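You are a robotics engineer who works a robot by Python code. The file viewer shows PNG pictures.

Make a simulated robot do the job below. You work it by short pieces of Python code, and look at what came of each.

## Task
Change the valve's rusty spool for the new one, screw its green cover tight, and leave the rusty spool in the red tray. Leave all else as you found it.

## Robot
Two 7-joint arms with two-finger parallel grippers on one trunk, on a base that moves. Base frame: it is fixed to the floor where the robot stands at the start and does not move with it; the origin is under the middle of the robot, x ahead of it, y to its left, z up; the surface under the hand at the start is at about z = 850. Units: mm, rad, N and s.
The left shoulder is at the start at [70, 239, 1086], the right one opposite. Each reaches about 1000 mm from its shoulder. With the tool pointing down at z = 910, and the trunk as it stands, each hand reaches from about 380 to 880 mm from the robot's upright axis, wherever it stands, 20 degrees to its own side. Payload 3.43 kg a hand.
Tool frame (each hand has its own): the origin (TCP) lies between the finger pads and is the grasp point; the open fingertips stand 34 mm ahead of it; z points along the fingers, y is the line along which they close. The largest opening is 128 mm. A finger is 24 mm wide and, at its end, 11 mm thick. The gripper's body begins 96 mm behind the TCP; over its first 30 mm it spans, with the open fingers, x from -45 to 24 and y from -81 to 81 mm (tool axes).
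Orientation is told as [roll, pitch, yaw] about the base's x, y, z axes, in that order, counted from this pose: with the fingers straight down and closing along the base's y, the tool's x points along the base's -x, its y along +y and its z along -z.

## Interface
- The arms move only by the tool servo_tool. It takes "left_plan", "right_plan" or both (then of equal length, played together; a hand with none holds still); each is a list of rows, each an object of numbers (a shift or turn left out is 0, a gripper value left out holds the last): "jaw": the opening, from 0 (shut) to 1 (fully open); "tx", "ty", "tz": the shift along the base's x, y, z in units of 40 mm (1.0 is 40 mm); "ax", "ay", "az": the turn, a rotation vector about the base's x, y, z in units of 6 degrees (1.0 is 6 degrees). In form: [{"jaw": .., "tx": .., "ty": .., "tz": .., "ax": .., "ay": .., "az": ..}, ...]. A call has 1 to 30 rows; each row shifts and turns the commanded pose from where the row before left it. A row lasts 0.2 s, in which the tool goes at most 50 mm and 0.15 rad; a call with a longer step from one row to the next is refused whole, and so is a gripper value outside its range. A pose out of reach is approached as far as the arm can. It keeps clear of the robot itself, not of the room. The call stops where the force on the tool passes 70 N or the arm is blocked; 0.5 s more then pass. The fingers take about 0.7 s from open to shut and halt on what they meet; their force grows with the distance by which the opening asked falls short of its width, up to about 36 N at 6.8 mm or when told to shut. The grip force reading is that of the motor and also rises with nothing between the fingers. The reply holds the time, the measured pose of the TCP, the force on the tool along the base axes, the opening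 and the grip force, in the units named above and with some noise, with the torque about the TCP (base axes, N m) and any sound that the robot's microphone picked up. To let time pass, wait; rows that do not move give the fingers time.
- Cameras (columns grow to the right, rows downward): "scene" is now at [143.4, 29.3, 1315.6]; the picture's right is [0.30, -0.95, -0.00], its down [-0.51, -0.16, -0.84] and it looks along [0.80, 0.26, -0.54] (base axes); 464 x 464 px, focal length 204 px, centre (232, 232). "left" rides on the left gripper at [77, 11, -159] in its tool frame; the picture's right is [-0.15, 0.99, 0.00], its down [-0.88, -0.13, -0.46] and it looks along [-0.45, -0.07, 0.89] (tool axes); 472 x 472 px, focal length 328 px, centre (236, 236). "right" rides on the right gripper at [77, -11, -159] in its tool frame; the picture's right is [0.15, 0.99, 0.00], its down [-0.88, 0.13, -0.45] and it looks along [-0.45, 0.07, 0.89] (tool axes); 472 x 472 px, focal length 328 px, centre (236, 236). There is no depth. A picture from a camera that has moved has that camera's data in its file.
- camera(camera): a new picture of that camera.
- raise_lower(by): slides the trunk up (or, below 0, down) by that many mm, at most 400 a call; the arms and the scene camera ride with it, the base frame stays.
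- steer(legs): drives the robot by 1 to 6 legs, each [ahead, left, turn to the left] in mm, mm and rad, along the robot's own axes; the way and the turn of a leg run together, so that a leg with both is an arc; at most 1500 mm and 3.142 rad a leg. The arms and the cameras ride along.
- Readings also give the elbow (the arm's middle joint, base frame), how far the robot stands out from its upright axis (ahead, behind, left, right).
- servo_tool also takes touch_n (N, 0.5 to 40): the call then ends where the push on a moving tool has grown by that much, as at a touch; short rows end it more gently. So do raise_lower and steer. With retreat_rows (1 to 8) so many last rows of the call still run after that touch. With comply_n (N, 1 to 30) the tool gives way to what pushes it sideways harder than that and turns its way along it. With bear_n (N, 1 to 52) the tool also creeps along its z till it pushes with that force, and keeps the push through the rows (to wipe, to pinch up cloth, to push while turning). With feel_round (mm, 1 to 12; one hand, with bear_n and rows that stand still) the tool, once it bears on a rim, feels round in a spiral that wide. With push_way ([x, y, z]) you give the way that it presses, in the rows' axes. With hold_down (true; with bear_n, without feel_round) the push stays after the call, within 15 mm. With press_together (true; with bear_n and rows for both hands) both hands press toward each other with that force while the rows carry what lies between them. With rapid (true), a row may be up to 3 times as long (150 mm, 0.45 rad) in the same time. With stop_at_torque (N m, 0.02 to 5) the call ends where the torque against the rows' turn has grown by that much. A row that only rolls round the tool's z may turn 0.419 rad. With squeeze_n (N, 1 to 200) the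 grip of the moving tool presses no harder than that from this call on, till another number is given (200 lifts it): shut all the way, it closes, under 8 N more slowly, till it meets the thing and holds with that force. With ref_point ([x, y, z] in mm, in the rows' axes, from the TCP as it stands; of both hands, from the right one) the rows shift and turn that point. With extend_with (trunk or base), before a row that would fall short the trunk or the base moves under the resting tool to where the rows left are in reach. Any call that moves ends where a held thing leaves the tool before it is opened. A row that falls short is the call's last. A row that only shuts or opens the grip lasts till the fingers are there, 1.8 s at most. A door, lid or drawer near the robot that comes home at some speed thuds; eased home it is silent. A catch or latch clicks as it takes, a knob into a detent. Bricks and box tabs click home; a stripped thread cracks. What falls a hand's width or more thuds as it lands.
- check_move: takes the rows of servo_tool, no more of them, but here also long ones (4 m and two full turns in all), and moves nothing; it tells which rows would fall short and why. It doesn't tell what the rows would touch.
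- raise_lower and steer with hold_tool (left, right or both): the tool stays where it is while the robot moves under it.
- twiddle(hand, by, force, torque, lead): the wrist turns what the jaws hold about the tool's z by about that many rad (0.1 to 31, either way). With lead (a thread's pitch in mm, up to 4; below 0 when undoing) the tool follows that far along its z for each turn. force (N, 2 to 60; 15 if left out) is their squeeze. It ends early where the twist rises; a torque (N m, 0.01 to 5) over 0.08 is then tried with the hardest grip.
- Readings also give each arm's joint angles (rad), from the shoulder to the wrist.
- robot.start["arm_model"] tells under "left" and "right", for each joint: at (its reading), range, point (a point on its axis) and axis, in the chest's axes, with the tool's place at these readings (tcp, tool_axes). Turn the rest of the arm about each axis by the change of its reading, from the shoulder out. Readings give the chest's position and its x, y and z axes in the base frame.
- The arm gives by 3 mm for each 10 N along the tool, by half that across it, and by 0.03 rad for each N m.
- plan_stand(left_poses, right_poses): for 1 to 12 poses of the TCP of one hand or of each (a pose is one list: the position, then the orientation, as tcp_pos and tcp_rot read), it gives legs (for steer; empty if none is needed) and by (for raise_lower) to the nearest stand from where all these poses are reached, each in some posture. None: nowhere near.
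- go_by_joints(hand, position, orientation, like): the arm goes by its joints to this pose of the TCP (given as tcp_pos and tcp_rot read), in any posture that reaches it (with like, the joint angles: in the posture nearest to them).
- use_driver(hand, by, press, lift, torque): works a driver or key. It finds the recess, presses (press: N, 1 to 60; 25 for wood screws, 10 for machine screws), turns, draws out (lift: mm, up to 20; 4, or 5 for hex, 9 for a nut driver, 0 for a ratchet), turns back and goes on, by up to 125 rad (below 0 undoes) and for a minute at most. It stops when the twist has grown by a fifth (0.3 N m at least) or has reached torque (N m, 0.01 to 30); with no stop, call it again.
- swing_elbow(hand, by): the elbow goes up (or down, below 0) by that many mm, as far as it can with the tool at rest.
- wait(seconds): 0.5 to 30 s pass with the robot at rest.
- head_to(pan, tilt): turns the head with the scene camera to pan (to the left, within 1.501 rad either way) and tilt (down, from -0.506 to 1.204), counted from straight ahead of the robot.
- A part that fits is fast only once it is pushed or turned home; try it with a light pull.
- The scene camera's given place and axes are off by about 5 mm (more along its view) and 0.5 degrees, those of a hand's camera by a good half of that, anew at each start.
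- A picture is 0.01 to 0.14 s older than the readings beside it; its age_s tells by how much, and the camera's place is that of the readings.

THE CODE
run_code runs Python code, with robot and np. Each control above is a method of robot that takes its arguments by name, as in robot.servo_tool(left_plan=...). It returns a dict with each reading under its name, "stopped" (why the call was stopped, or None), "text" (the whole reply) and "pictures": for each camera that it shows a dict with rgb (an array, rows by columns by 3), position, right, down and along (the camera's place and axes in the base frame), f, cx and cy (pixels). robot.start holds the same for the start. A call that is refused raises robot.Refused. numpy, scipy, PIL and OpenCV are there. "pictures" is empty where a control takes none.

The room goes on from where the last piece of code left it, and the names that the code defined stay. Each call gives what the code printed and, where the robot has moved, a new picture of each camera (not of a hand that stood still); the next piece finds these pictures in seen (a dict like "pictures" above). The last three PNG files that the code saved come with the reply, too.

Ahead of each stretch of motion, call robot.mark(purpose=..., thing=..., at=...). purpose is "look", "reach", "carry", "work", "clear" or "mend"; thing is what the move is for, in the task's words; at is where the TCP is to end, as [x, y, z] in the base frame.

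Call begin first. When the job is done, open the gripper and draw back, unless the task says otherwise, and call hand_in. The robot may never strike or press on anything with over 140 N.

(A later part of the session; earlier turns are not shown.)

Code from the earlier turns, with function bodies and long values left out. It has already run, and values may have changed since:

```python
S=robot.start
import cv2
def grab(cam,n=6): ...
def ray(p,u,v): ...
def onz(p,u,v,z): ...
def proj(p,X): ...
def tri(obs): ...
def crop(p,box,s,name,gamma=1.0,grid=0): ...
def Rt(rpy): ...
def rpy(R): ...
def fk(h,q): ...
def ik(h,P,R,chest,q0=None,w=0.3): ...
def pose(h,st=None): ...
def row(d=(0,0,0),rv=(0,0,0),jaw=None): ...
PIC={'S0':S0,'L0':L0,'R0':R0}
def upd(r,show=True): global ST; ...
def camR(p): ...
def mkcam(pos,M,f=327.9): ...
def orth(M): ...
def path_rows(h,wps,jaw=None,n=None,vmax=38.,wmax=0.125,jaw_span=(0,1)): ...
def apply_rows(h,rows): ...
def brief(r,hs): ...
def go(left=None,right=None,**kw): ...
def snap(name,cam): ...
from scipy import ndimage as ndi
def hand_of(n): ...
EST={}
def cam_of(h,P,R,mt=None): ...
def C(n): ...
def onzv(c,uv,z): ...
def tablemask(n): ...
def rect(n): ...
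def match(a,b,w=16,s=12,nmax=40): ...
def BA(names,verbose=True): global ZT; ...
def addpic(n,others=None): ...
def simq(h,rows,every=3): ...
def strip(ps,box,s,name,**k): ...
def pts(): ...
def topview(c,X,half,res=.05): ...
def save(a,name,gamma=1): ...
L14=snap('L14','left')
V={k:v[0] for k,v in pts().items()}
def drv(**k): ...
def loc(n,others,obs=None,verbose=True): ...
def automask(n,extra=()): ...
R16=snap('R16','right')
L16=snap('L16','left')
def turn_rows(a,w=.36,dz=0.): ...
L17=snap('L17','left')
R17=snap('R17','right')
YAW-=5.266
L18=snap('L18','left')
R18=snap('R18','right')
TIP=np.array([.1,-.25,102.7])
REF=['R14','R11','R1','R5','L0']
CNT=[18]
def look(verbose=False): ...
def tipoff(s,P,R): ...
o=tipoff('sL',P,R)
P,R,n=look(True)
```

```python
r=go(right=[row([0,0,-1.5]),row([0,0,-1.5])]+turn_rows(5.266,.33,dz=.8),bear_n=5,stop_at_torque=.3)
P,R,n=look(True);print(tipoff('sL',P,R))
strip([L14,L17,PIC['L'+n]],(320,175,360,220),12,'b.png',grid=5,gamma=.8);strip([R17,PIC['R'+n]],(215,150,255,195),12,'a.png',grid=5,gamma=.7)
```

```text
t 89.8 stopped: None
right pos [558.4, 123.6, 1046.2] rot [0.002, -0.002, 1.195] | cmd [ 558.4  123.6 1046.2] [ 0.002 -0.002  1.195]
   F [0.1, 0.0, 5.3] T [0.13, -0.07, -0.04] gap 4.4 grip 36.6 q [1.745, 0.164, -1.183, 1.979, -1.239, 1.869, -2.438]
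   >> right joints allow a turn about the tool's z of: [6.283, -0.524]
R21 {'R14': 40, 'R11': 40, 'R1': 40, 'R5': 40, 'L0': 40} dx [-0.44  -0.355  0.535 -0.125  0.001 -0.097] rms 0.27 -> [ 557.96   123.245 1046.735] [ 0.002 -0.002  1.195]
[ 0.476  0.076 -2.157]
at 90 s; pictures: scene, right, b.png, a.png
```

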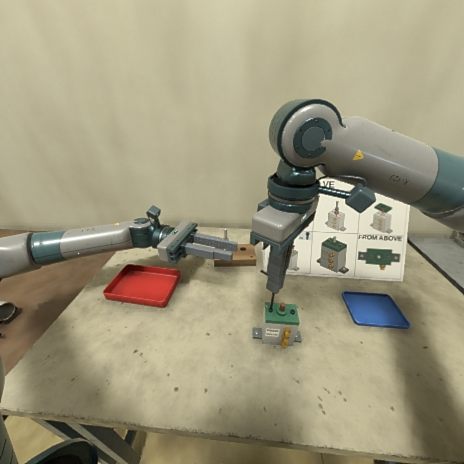

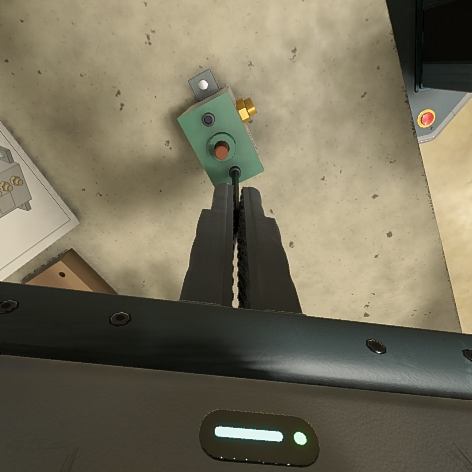

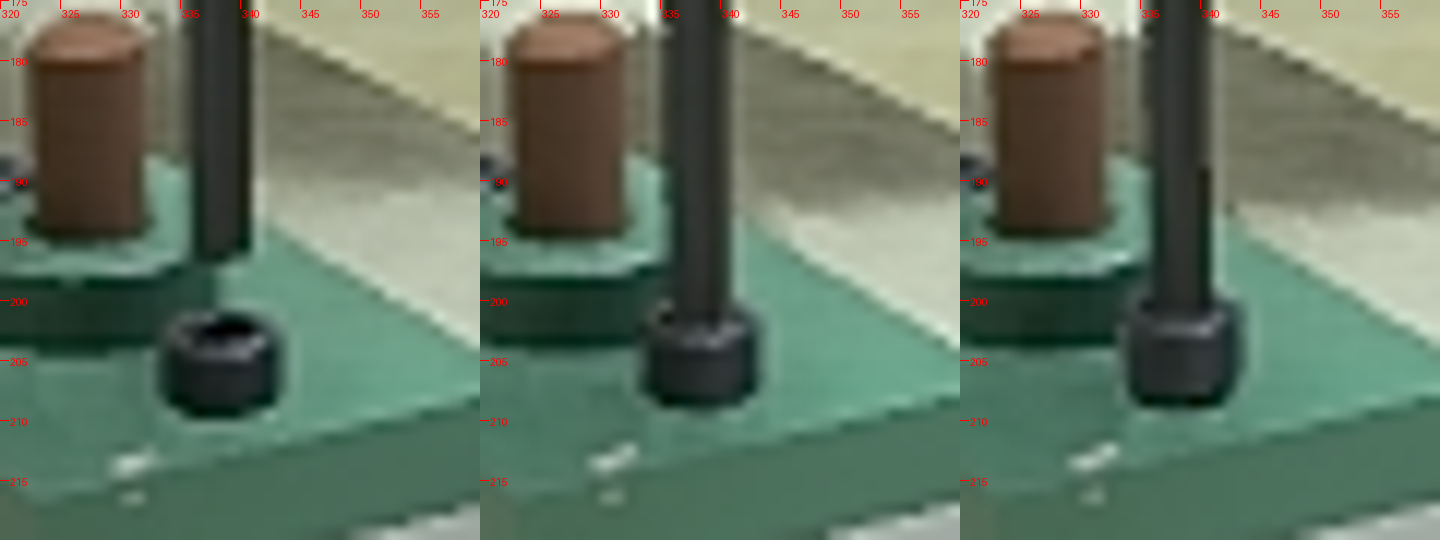

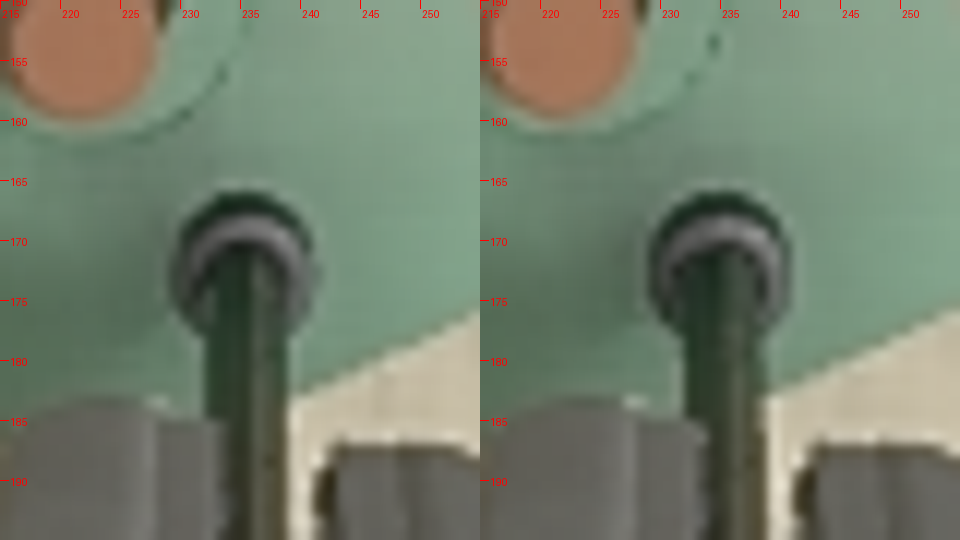

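```python
import io,contextlib
def q(f,*a,**k):
    with contextlib.redirect_stdout(io.StringIO()): r=f(*a,**k)
    h='right' if 'right' in k else 'left'
    ex=[l for l in r['text'].split('\n') if l.split(':')[0] not in S and 'joints allow' not in l and 'mean force' not in l]
    print('  t',r['t'],r[h+'_tcp_pos'],r[h+'_tcp_rot'],'F',r[h+'_force'],'T',r[h+'_wrist_torque'],'gap',r[h+'_finger_gap'],ex)
    return r
DEPTH=3.6
def seat(s,top,bias,o):
    """tip is above the head (top = head's rise); centre it and press it into the socket"""
    d=-(o[:2]-bias); h=o[2]-top
    q(go,right=[row([d[0],d[1],-max(h-1.5,0)]),row([0,0,-1]),row([0,0,-1.5]),row([0,0,-1.5]),row()],bear_n=4)
    P,R,n=look();o=tipoff(s,P,R);print('  seat',o,'depth',round(top-o[2],2))
    return top-o[2]>1.2,o
def undo_cycle(s,top,bias,ff=np.zeros(2)):
    rows=[row([0,0,8])]+turn_rows(-5.266,.41)+[row()]
    rows[2]['tx']+=ff[0]/40; rows[2]['ty']+=ff[1]/40
    q(go,right=rows)
    P,R,n=look();o=tipoff(s,P,R);print('  above',o)
    ok,o=seat(s,top,bias,o)
    if not ok: return None
    r=q(go,right=[row([0,0,-max(0,DEPTH-(top-o[2]))])]+turn_rows(5.266,.33,dz=.8),bear_n=5,stop_at_torque=.3)
    P,R,n=look();o=tipoff(s,P,R);print('  end',o,'rise',round(o[2]+DEPTH,2))
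    return None if r['stopped'] else o[2]+DEPTH
def show():
    n=str(CNT[0]); strip([L14,PIC['L'+n]],(300,170,360,220),12,'b.png',grid=5,gamma=.8);strip([R17,PIC['R'+n]],(215,150,255,195),12,'a.png',grid=5,gamma=.7)
top=1.44
t2=undo_cycle('sL',top,np.array([.55,.2])); show()
```

```text
t 93.6 [555.9, 124.1, 1053.0] [0.001, -0.002, 2.21] F [-0.9, 0.2, 0.6] T [-0.01, 0.02, 0.01] gap 4.4 []
  above [-0.163  0.242  4.612]
  t 94.8 [558.6, 123.4, 1046.1] [-0.001, -0.006, 2.209] F [-1.5, 0.5, 3.6] T [0.0, 0.18, -0.04] gap 4.4 []
  seat [ 0.642  0.256 -2.123] depth 3.56
  t 99.5 [557.9, 124.2, 1047.6] [0.005, -0.003, 1.193] F [-1.2, 2.2, 6.0] T [0.17, 0.06, -0.01] gap 4.4 []
  end [ 0.761  0.064 -1.299] rise 2.3
at 99 s; pictures: scene, b.png, a.png
```

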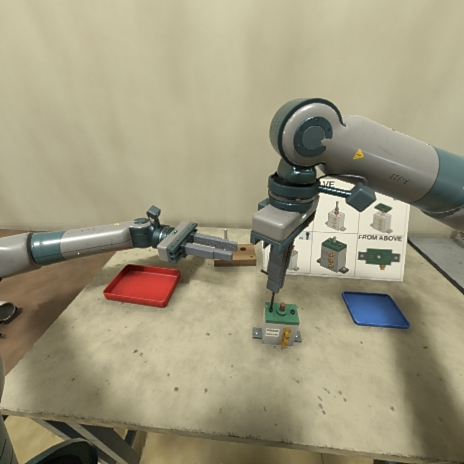

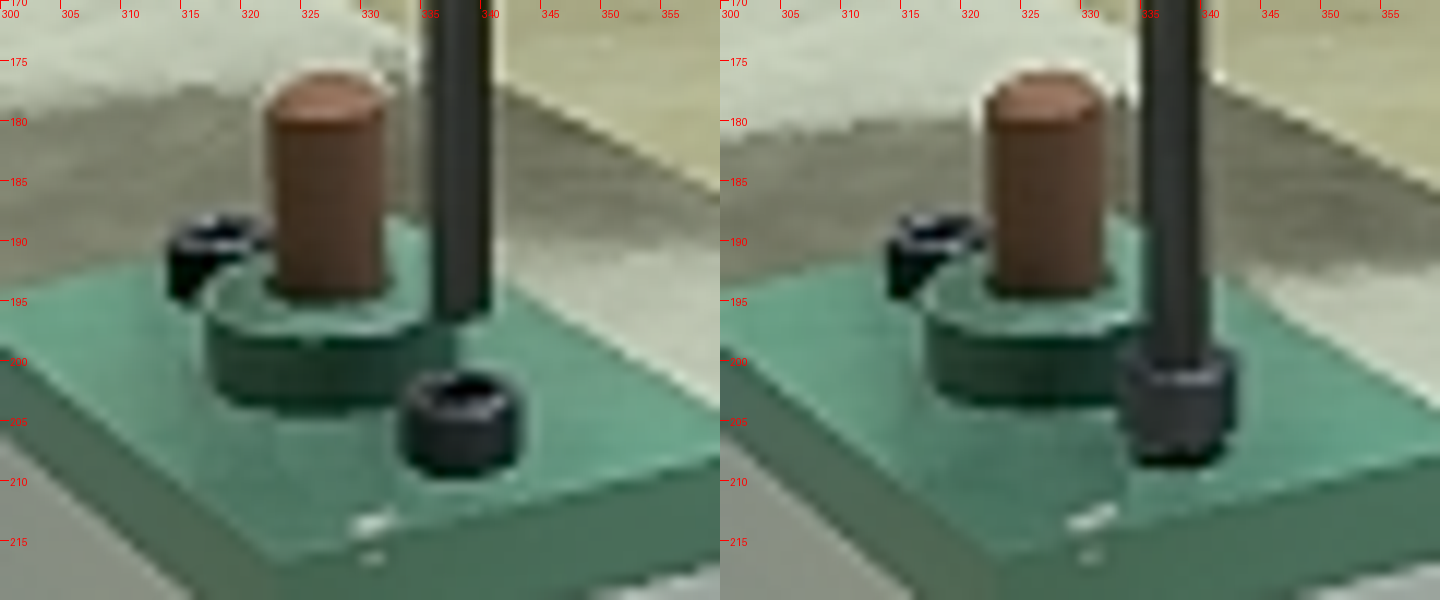

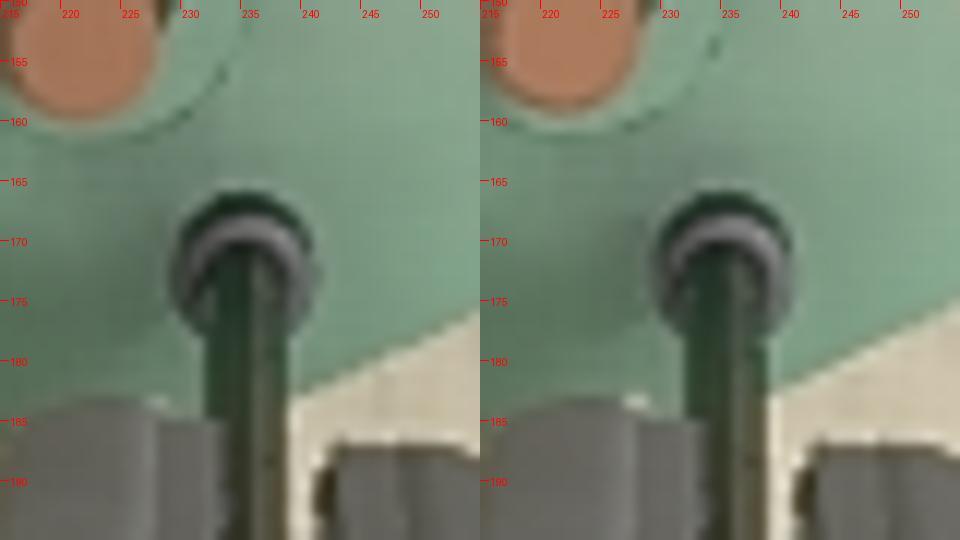

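```python
top=t2
for i in range(3):
    t2=undo_cycle('sL',top,np.array([.45,.25]),ff=np.array([0,0]))
    if t2 is None: print('check');break
    gain=t2-top; top=t2; print('gain',gain)
    if gain<.6: break
show()
```

```text
t 103.0 [559.4, 123.6, 1055.1] [-0.001, -0.004, 2.209] F [0.2, -0.1, -0.8] T [0.0, 0.02, -0.01] gap 4.4 []
  above [1.141 0.299 5.351]
  t 104.3 [558.0, 123.1, 1047.8] [-0.004, -0.006, 2.21] F [-1.1, 0.5, 7.8] T [-0.01, 0.01, -0.01] gap 4.4 []
  seat [ 0.505  0.3   -1.263] depth 3.56
  t 108.9 [558.2, 122.3, 1047.9] [-0.004, -0.009, 1.192] F [0.5, 1.0, 5.2] T [0.17, -0.04, -0.01] gap 4.4 []
  end [ 0.493  0.149 -0.438] rise 3.16
gain 0.8615202489910416
  t 112.6 [558.9, 122.9, 1056.5] [-0.001, -0.003, 2.214] F [0.5, 1.3, -0.5] T [-0.03, 0.0, 0.0] gap 4.4 []
  above [ 0.541 -0.107  6.23 ]
  t 113.9 [558.0, 123.0, 1048.0] [-0.001, -0.003, 2.216] F [-0.3, 0.1, 6.6] T [-0.03, 0.06, 0.0] gap 4.4 []
  seat [ 0.365  0.272 -0.403] depth 3.57
  t 118.6 [556.2, 123.3, 1048.9] [-0.007, -0.002, 1.196] F [0.6, 1.2, 4.3] T [0.08, -0.08, 0.03] gap 4.4 []
  end [0.484 0.128 0.041] rise 3.64
gain 0.47892580408688445
at 119 s; pictures: scene, b.png, a.png
```

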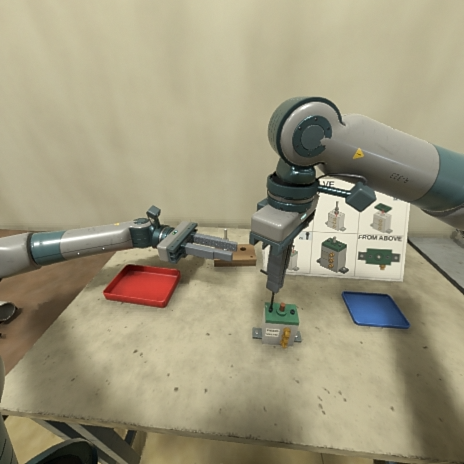

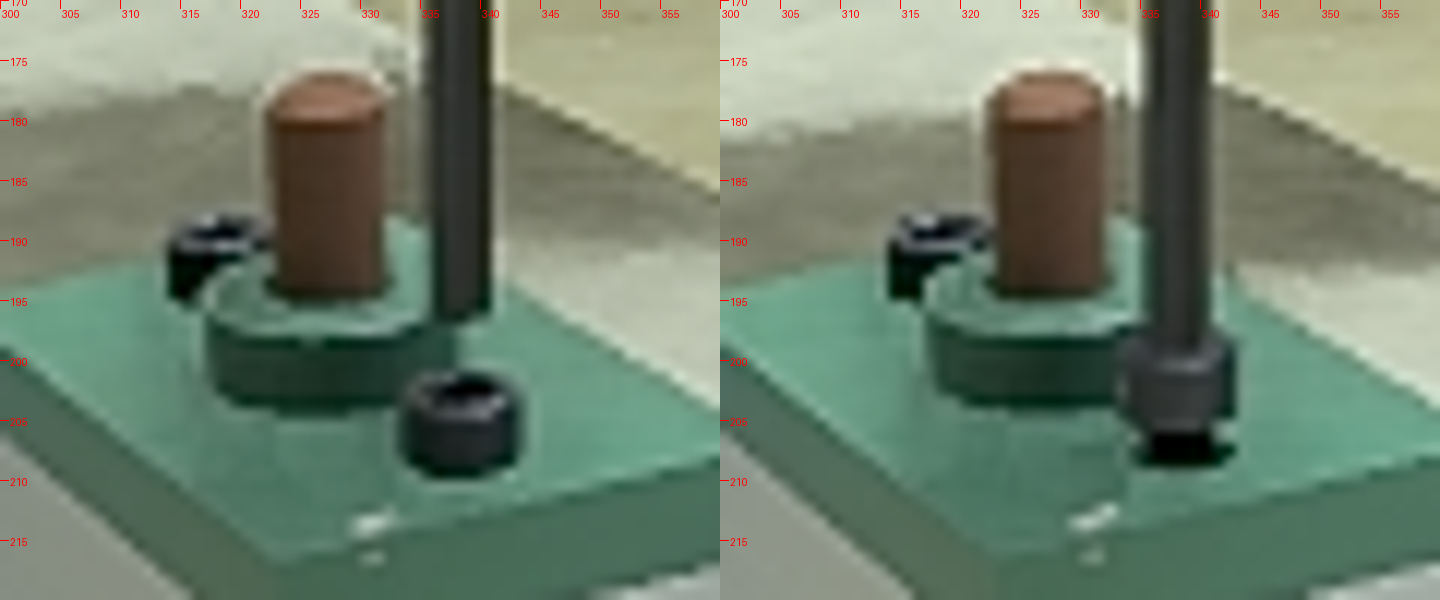

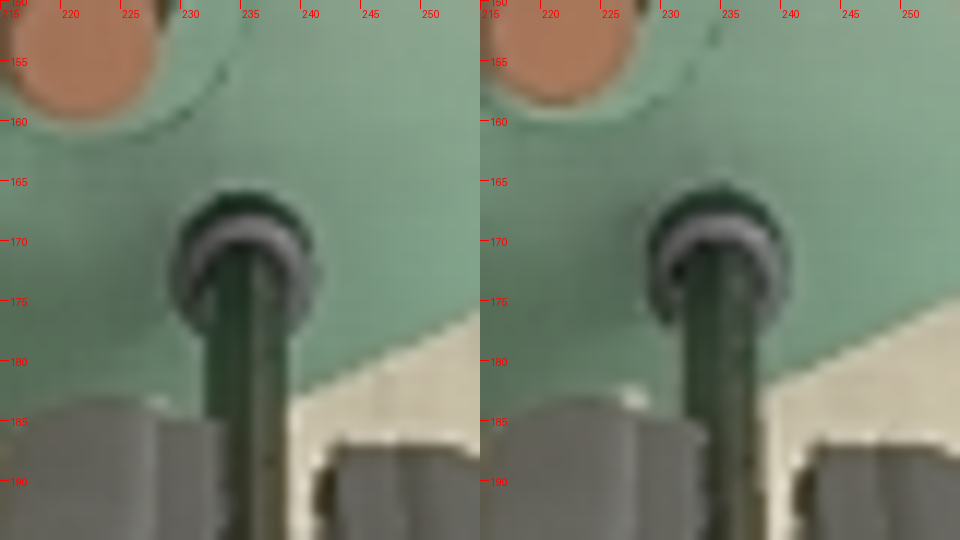

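```python
ns=['R%d'%i for i in range(17,CNT[0]+1)]
def hexfit(ns,X):
    ims=[topview(C(n),X,8,.05).mean(2) for n in ns]
    ims=[(a/a[60:260,60:260].mean()).astype(np.float32) for a in ims]
    ref=ims[0]; out=[]
    for a in ims:
        try:
            W=cv2.findTransformECC(ref[50:270,50:270],a[50:270,50:270],np.eye(2,3,dtype=np.float32),cv2.MOTION_TRANSLATION)[1]
            out.append(cv2.warpAffine(a,W,a.shape,flags=cv2.INTER_LINEAR+cv2.WARP_INVERSE_MAP,borderMode=cv2.BORDER_REPLICATE))
        except Exception: pass
    th=np.linspace(0,2*np.pi,180,endpoint=False)
    def ph(a):
        v=np.mean([ndi.map_coordinates(a,[160-rr/.05*np.cos(th),160-rr/.05*np.sin(th)],order=1) for rr in (2.6,2.8,3.0,3.2)],0)
        z=-(v*np.exp(6j*th)).mean(); return round(float(np.angle(z)/6),3),round(float(abs(z)),3)
    m=np.mean(out,0); print([ph(a) for a in out]); print('mean',ph(m)); return m
m1=hexfit(ns,V['sR']); m2=hexfit(['R11','R13','R1','R5'],V['sL']); m3=hexfit(['R5','R1','R11','R13'],V['sR'])
save(np.hstack([m1,m3,m2])*110,'a.png')
```

```text
[(-0.255, 0.016), (-0.313, 0.048), (-0.313, 0.019), (-0.267, 0.04), (-0.161, 0.014), (-0.162, 0.022), (0.476, 0.018), (-0.358, 0.037), (-0.227, 0.008), (-0.426, 0.011), (-0.393, 0.007), (0.448, 0.017), (-0.218, 0.03), (-0.351, 0.032)]
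mean (-0.311, 0.018)
[(0.523, 0.016), (-0.474, 0.025), (-0.395, 0.009), (0.416, 0.008)]
mean (-0.497, 0.013)
[(-0.358, 0.027), (0.466, 0.01), (-0.041, 0.009), (0.264, 0.019)]
mean (-0.493, 0.004)
at 119 s; pictures: a.png
```

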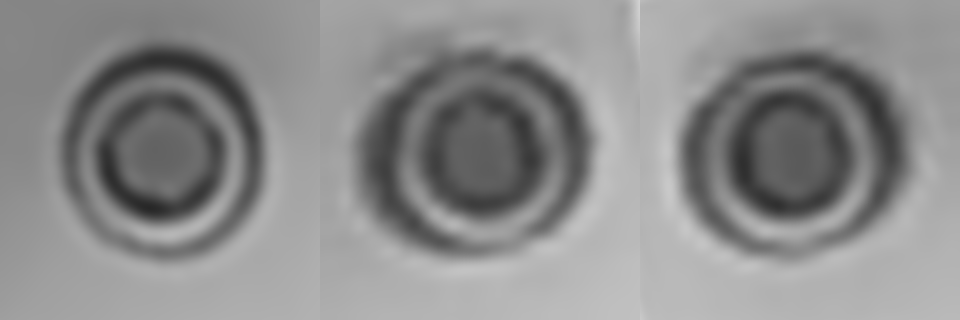

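```python
P,R=EST['R%d'%CNT[0]]
robot.mark(purpose='carry',thing='hex key to the right screw',at=[567.8,78.6,1053])
Rg=Rt([0,0,-3.439]); Pg=V['sR']+[.35,.1,4.5]-Rg@TIP
d=Pg-P; tot=-3.439-1.195
tilt=rpy(R)[:2]; print(d,tilt)
a=(tot+4*.14)/10
rows=[row([0,0,9])]+[row([0,0,z],[0,0,a]) for z in (6,6,5,3,2)]+[row([d[0]*k,d[1]*k,0],[-tilt[0]*k*.7,-tilt[1]*k*.7,-.14]) for k in (.15,.35,.35,.15)]
dz=d[2]+1.4-31
rows+=[row([0,0,dz*k],[0,0,a]) for k in (.15,.28,.28,.19,.1)]+[row()]
try:
    r=q(go,right=rows)
    P,R,n=look(True);o=tipoff('sR',P,R);print(o); show()
except robot.Refused as e: print(e)
```

```text
[ 10.863 -45.022   4.459] [-0.007 -0.002]
row 2 steps farther than a row can; nothing moved
at 119 s; pictures: scene
```

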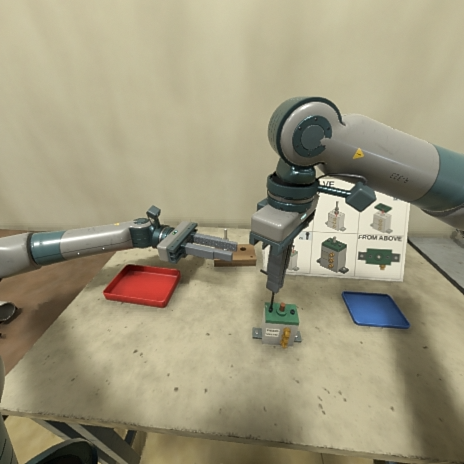

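```python
def hop_rows(d,tot,tilt,up=31.):
    zs=np.array([0,9,21,up-2,up,up,up,up-2,(up+d[2])/2,d[2]]); ks=np.array([0,0,0,.05,.25,.5,.75,.95,1,1])
    w=np.sign(tot)*min(.145,abs(tot)/8); rows=[]
    for i in range(9):
        k=ks[i+1]-ks[i]; rows.append(row([d[0]*k,d[1]*k,zs[i+1]-zs[i]],[-tilt[0]*k,-tilt[1]*k,w if i else 0]))
    rest=tot-8*w
    if abs(rest)>1e-3: rows+=turn_rows(rest,.41)
    return rows+[row()]
r=q(go,right=hop_rows(d+[0,0,2],tot,tilt*.7))
P,R,n=look(True);o=tipoff('sR',P,R);print(o); show()
```

```text
t 122.9 [569.2, 78.0, 1053.5] [0.003, -0.004, 2.848] F [-0.6, 0.3, -0.4] T [0.01, -0.02, -0.01] gap 4.4 []
R31 {'R14': 40, 'R11': 40, 'R1': 40, 'R5': 40, 'L0': 40} dx [-0.227  0.305  0.389  0.089 -0.283 -0.116] rms 0.24 -> [ 568.973   78.305 1053.889] [ 0.002 -0.003  2.848]
[ 0.94  -0.275  5.   ]
at 123 s; pictures: scene, right, b.png, a.png
```

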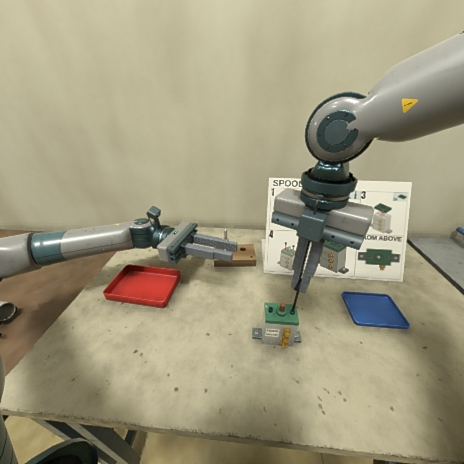

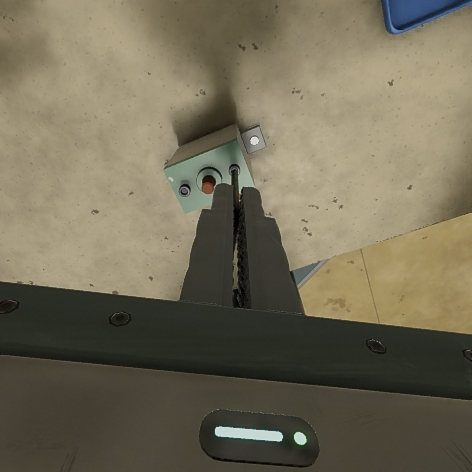

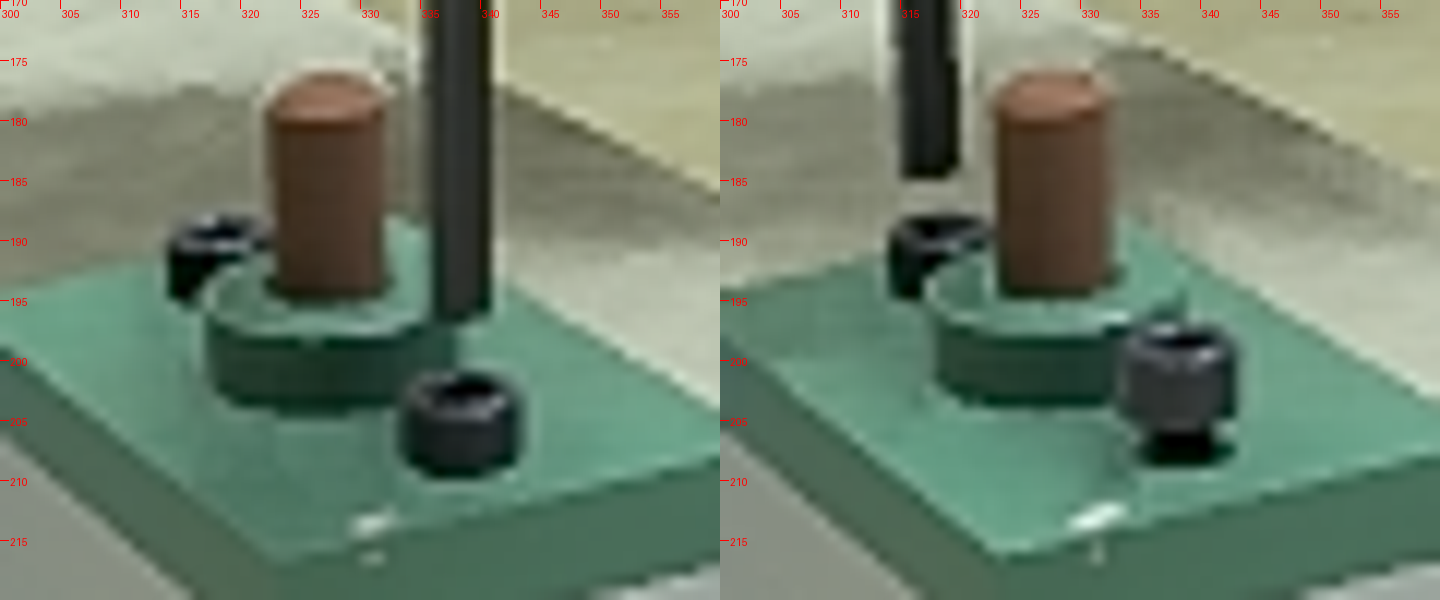

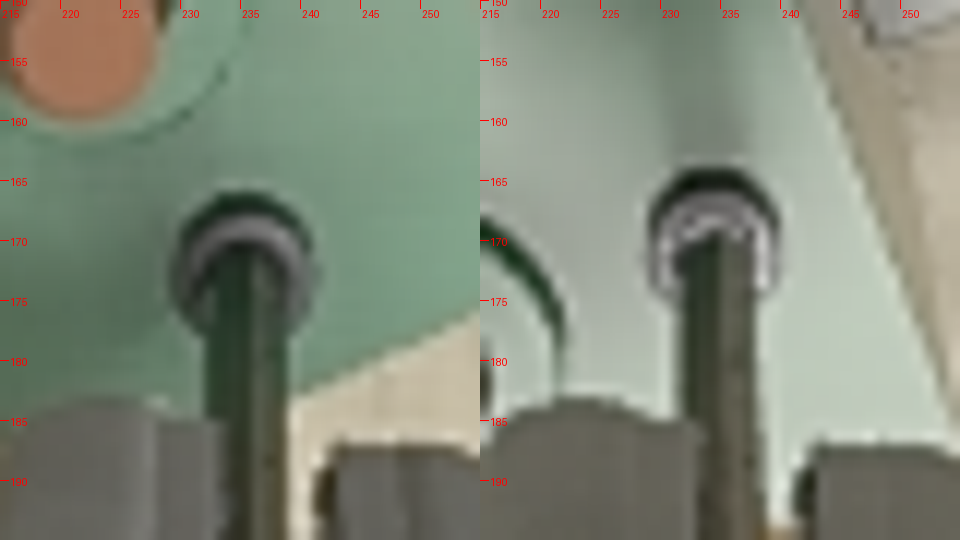

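```python
robot.mark(purpose='work',thing='right screw of the green cover',at=[567.8,78.6,1045])
ok,o=seat('sR',0,np.array([.35,.1]),o)
turned=0
if ok:
    pk=0
    for i in range(7):
        r=q(go,right=[row(rv=[0,0,.06])],bear_n=7); turned+=.06
        tz=-r['right_wrist_torque'][2]; pk=max(pk,tz)
        if r['right_finger_gap']>5.5 or (pk>.1 and tz<.6*pk): break
    P,R,n=look(True);print(tipoff('sR',P,R))
show()
```

```text
t 124.2 [568.1, 79.0, 1048.0] [0.002, -0.002, 2.848] F [-0.6, -0.7, 6.3] T [-0.02, 0.05, 0.01] gap 4.4 []
  seat [ 0.236  0.041 -1.136] depth 1.14
at 124 s; pictures: scene, right, b.png, a.png
```

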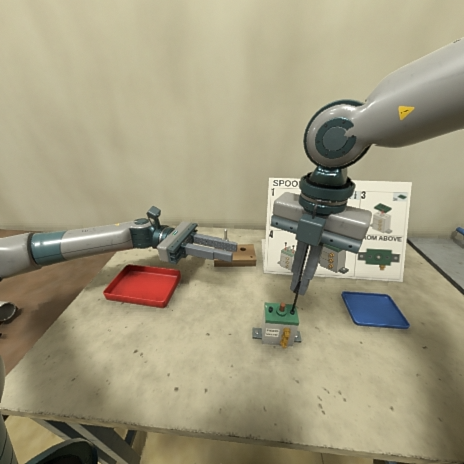

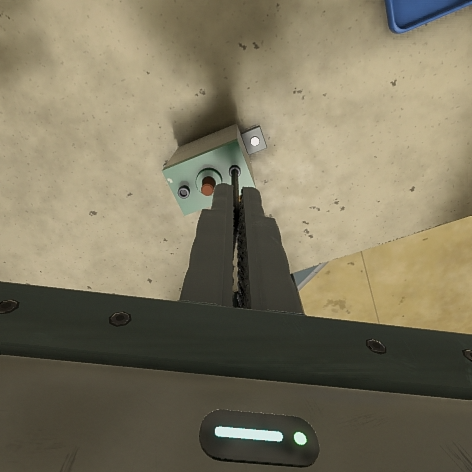

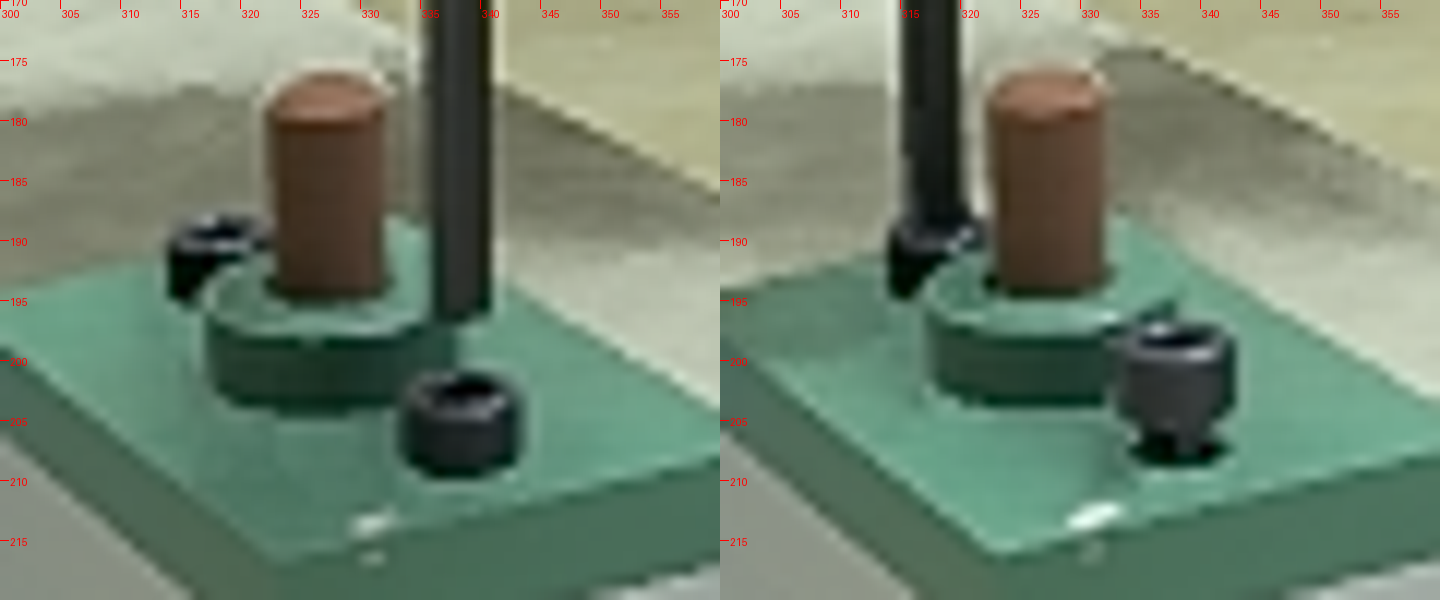

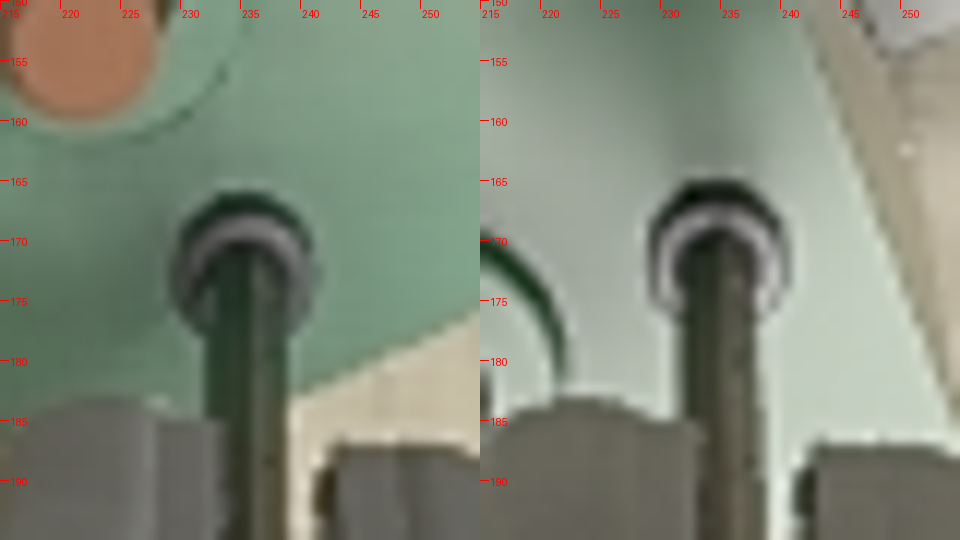

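```python
r=q(go,right=[row(rv=[0,0,.06])]*19,bear_n=4,stop_at_torque=.1)
P,R,n=look(True);o=tipoff('sR',P,R);print(o)
show()
```

```text
t 128.9 [567.8, 77.7, 1044.9] [0.002, 0.001, -2.295] F [1.5, 0.1, 2.7] T [0.03, -0.11, -0.03] gap 4.4 []
R33 {'R14': 40, 'R11': 40, 'R1': 40, 'R5': 40, 'L0': 40} dx [-0.22   0.851  0.197  0.09   0.008 -0.534] rms 0.27 -> [ 567.58    78.551 1045.097] [ 0.002  0.001 -2.297]
[-0.127  0.12  -3.791]
at 129 s; pictures: scene, right, b.png, a.png
```

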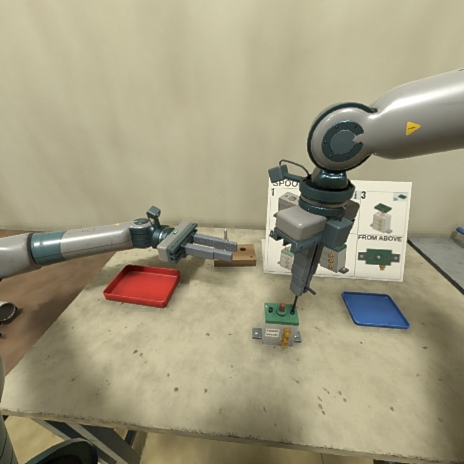

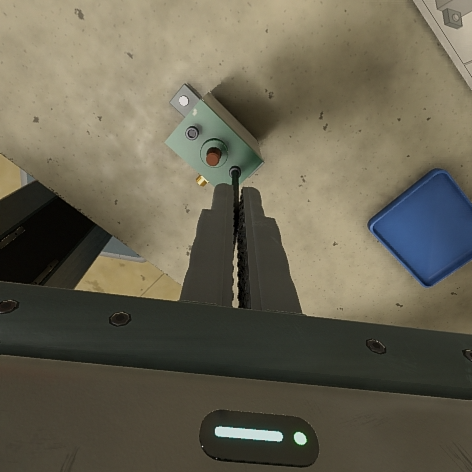

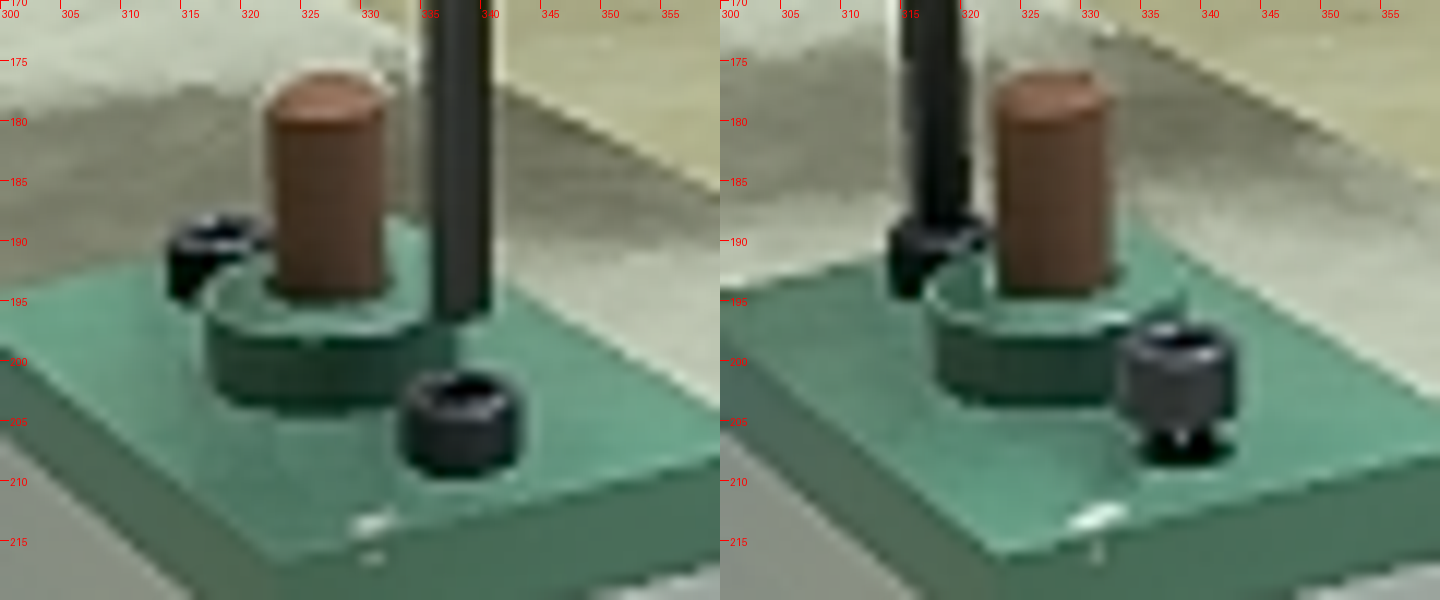

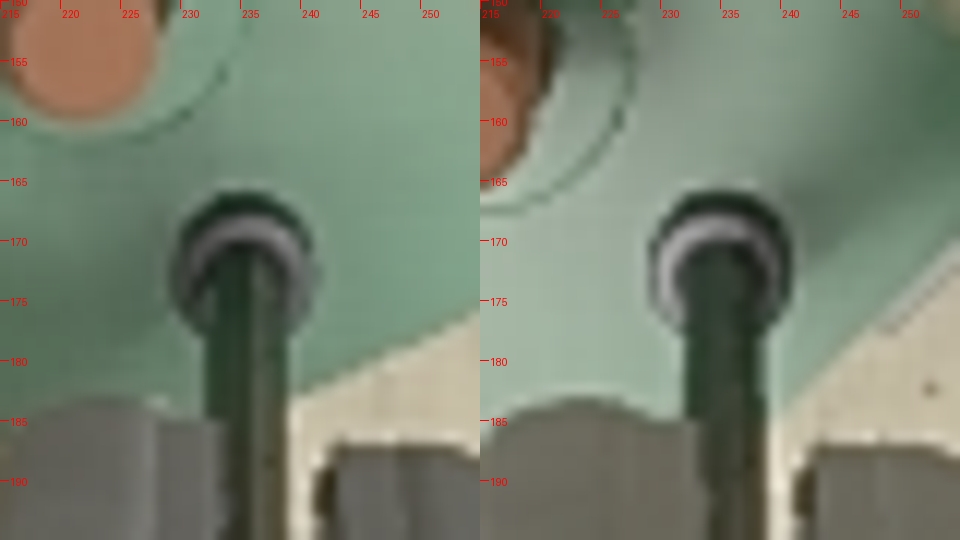

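```python
pk=0;turned=0
for i in range(7):
    r=q(go,right=[row(rv=[0,0,.07])],bear_n=6); turned+=.07
    tz=-r['right_wrist_torque'][2]; pk=max(pk,tz)
    if r['right_finger_gap']>5.5 or (pk>.1 and tz<.6*pk) or (i>=1 and pk<.06): break
print(pk,turned)
```

```text
t 129.7 [568.0, 78.8, 1045.1] [0.003, -0.007, -2.225] F [0.3, -0.9, 5.0] T [-0.11, -0.09, -0.02] gap 4.4 []
  t 130.4 [568.5, 78.9, 1045.5] [-0.001, 0.001, -2.154] F [0.8, -0.9, 5.3] T [-0.04, -0.12, -0.01] gap 4.4 []
0.02 0.14
at 130 s; pictures: scene, right
```

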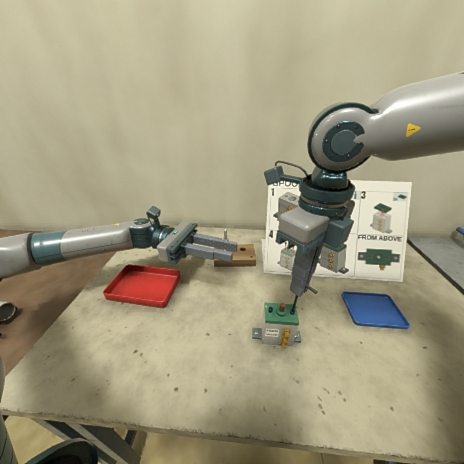

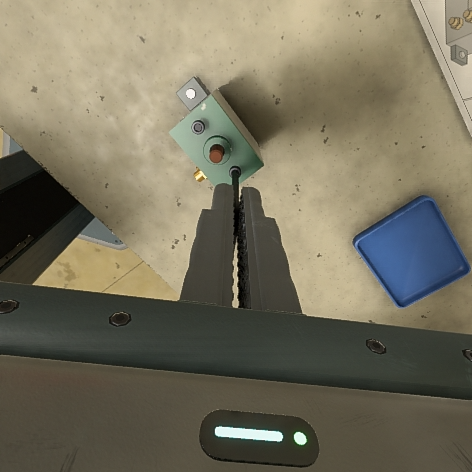

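```python
r=q(go,right=[row(rv=[0,0,.07]),row(rv=[0,0,.1])]+turn_rows(1.195+2.154-.17,.3,dz=.5),bear_n=5,stop_at_torque=.3)
P,R,n=look();o=tipoff('sR',P,R);print(o)
if not r['stopped']:
    top=o[2]+DEPTH
    for i in range(4):
        t2=undo_cycle('sR',top,np.array([.3,.1]))
        if t2 is None: print('check');break
        gain=t2-top; top=t2; print('gain',gain)
        if gain<.6: break
show()
```

```text
t 133.7 [568.0, 78.8, 1046.2] [-0.004, 0.001, 1.186] F [0.4, -0.6, 3.9] T [-0.06, -0.14, 0.0] gap 4.4 []
[ 0.084  0.031 -3.176]
  t 137.5 [567.0, 78.9, 1052.4] [0.001, -0.004, 2.21] F [0.1, 0.4, -0.1] T [-0.01, 0.01, 0.01] gap 4.4 []
  above [-0.622  0.199  3.696]
  t 138.8 [568.1, 78.0, 1046.0] [0.001, -0.006, 2.212] F [-1.3, 0.0, 7.9] T [0.01, 0.13, 0.02] gap 4.4 []
  seat [ 0.465 -0.035 -3.223] depth 3.65
  t 143.5 [568.5, 79.1, 1047.8] [0.001, -0.003, 1.193] F [0.4, -0.1, 1.4] T [0.03, 0.06, -0.01] gap 4.4 []
  end [ 0.56  -0.165 -2.387] rise 1.21
gain 0.789417392250698
  t 147.2 [567.8, 78.6, 1052.5] [0.0, 0.0, 2.209] F [0.6, 0.1, 1.0] T [0.0, -0.02, 0.02] gap 4.4 []
  above [ 0.222 -0.434  4.13 ]
  t 148.4 [567.1, 81.1, 1047.0] [0.001, 0.004, 2.212] F [0.3, -2.2, 5.6] T [-0.17, 0.01, -0.06] gap 4.4 []
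  seat [ 0.464  0.096 -2.321] depth 3.53
  t 153.1 [569.3, 78.3, 1047.3] [0.007, 0.0, 1.198] F [-1.5, -0.4, 4.8] T [-0.04, 0.06, 0.0] gap 4.4 []
  end [ 0.237 -0.15  -1.512] rise 2.09
gain 0.8747178909346758
  t 157.0 [568.8, 79.2, 1054.0] [0.005, -0.004, 2.211] F [0.2, 0.3, -0.2] T [0.01, -0.03, -0.02] gap 4.4 []
  above [0.808 0.24  4.545]
  t 158.3 [568.8, 78.2, 1047.4] [0.002, 0.002, 2.213] F [0.1, -1.4, 5.1] T [-0.11, 0.03, -0.03] gap 4.4 []
  seat [ 0.467 -0.02  -1.443] depth 3.53
  t 163.0 [568.2, 77.9, 1047.8] [-0.002, -0.002, 1.196] F [0.9, -1.1, 5.2] T [-0.11, -0.01, -0.01] gap 4.4 []
  end [ 0.154 -0.15  -0.731] rise 2.87
gain 0.7817552162349557
  t 166.6 [568.2, 77.5, 1054.6] [-0.001, -0.001, 2.211] F [0.8, 0.1, 0.8] T [-0.02, 0.03, -0.01] gap 4.4 []
  above [ 0.741 -0.193  5.941]
  t 167.7 [568.1, 78.3, 1048.5] [0.0, 0.005, 2.211] F [2.2, -1.3, 5.1] T [-0.16, -0.04, 0.01] gap 4.4 []
  seat [ 0.389  0.021 -0.579] depth 3.45
  t 172.4 [568.4, 78.7, 1049.1] [-0.001, 0.006, 1.196] F [0.8, -1.1, 5.2] T [-0.12, 0.01, 0.0] gap 4.4 []
  end [ 0.101 -0.157  0.06 ] rise 3.66
gain 0.7906462697625329
at 172 s; pictures: scene, right, b.png, a.png
```

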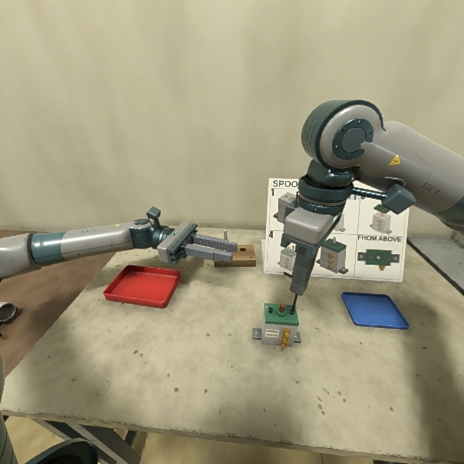

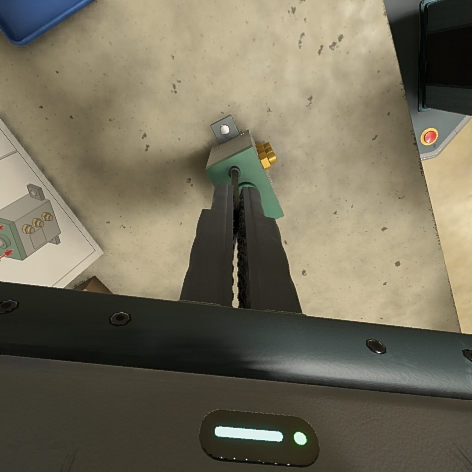

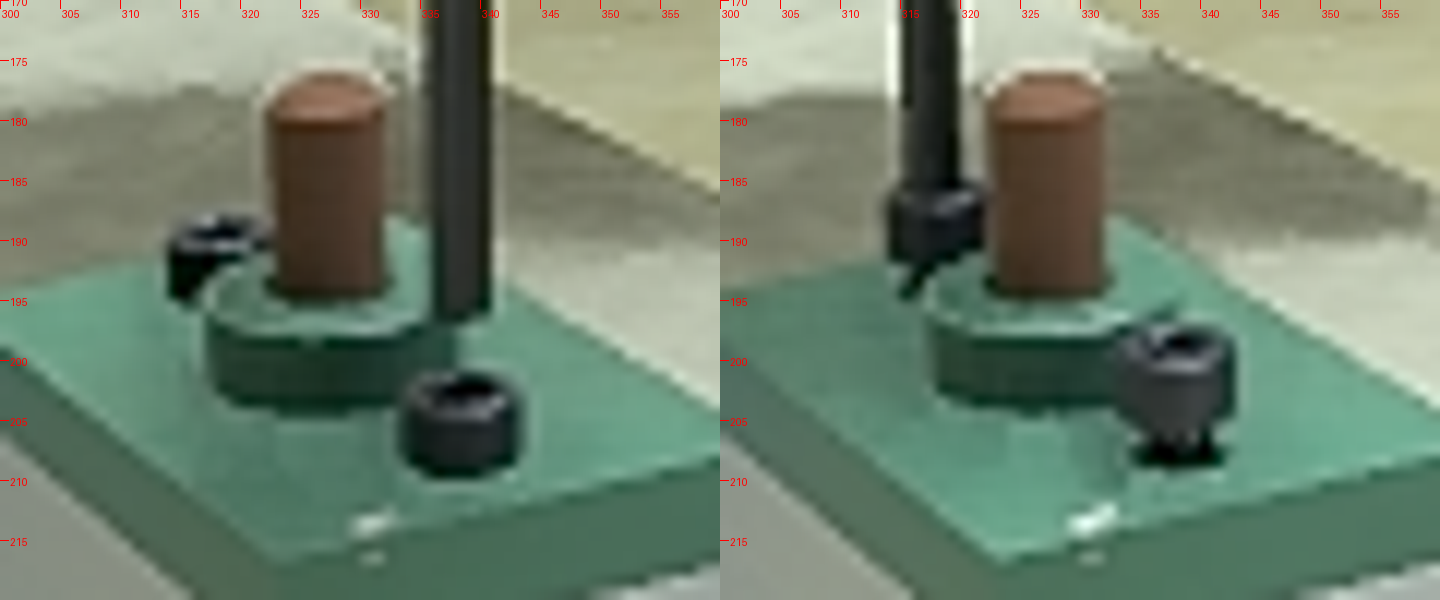

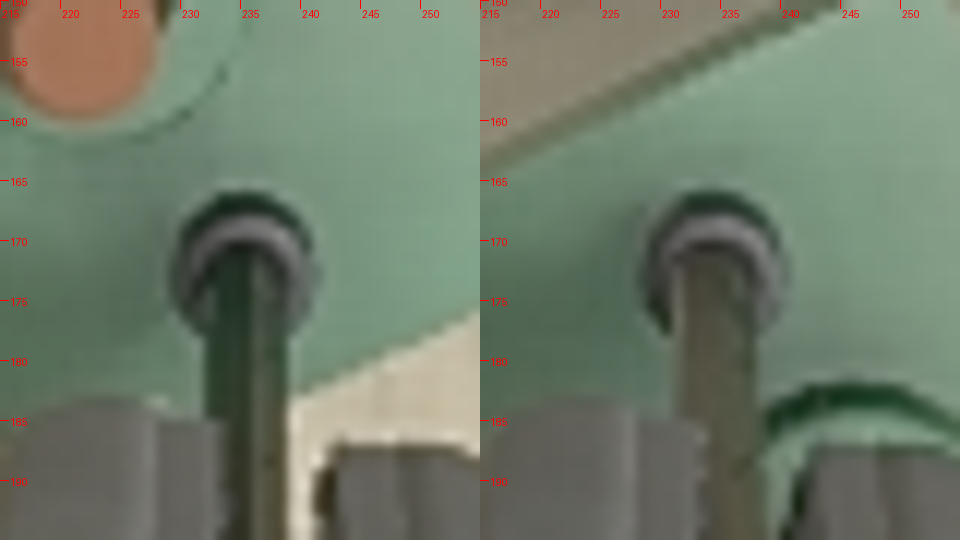

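```python
q(go,right=[row([0,0,8])]+turn_rows(-3.17,.41)+[row()])
P,R,n=look();o=tipoff('sR',P,R);print('  above',o)
ok,o=seat('sR',top,np.array([.1,.05]),o)
if ok:
    r=q(go,right=[row([0,0,-max(0,DEPTH-(top-o[2]))])]+turn_rows(3.17,.33),bear_n=4,stop_at_torque=.3)
    P,R,n=look();o=tipoff('sR',P,R);print('  end',o,'rise',round(o[2]+DEPTH,2))
show()
```

```text
t 174.9 [567.7, 78.9, 1055.4] [0.001, -0.001, -1.975] F [0.5, 0.1, 0.7] T [-0.02, -0.01, -0.01] gap 4.4 []
  above [-0.771  0.87   6.486]
  t 176.1 [568.5, 78.9, 1048.1] [0.003, 0.0, -1.974] F [-0.2, -0.6, 7.8] T [-0.03, 0.02, 0.03] gap 4.4 []
  seat [0.389 0.209 0.068] depth 3.59
  t 179.2 [568.7, 78.9, 1049.1] [0.004, -0.005, 1.193] F [-1.1, 0.1, 1.4] T [0.07, -0.01, 0.0] gap 4.4 []
  end [ 0.821 -0.366  0.15 ] rise 3.75
at 179 s; pictures: scene, b.png, a.png
```

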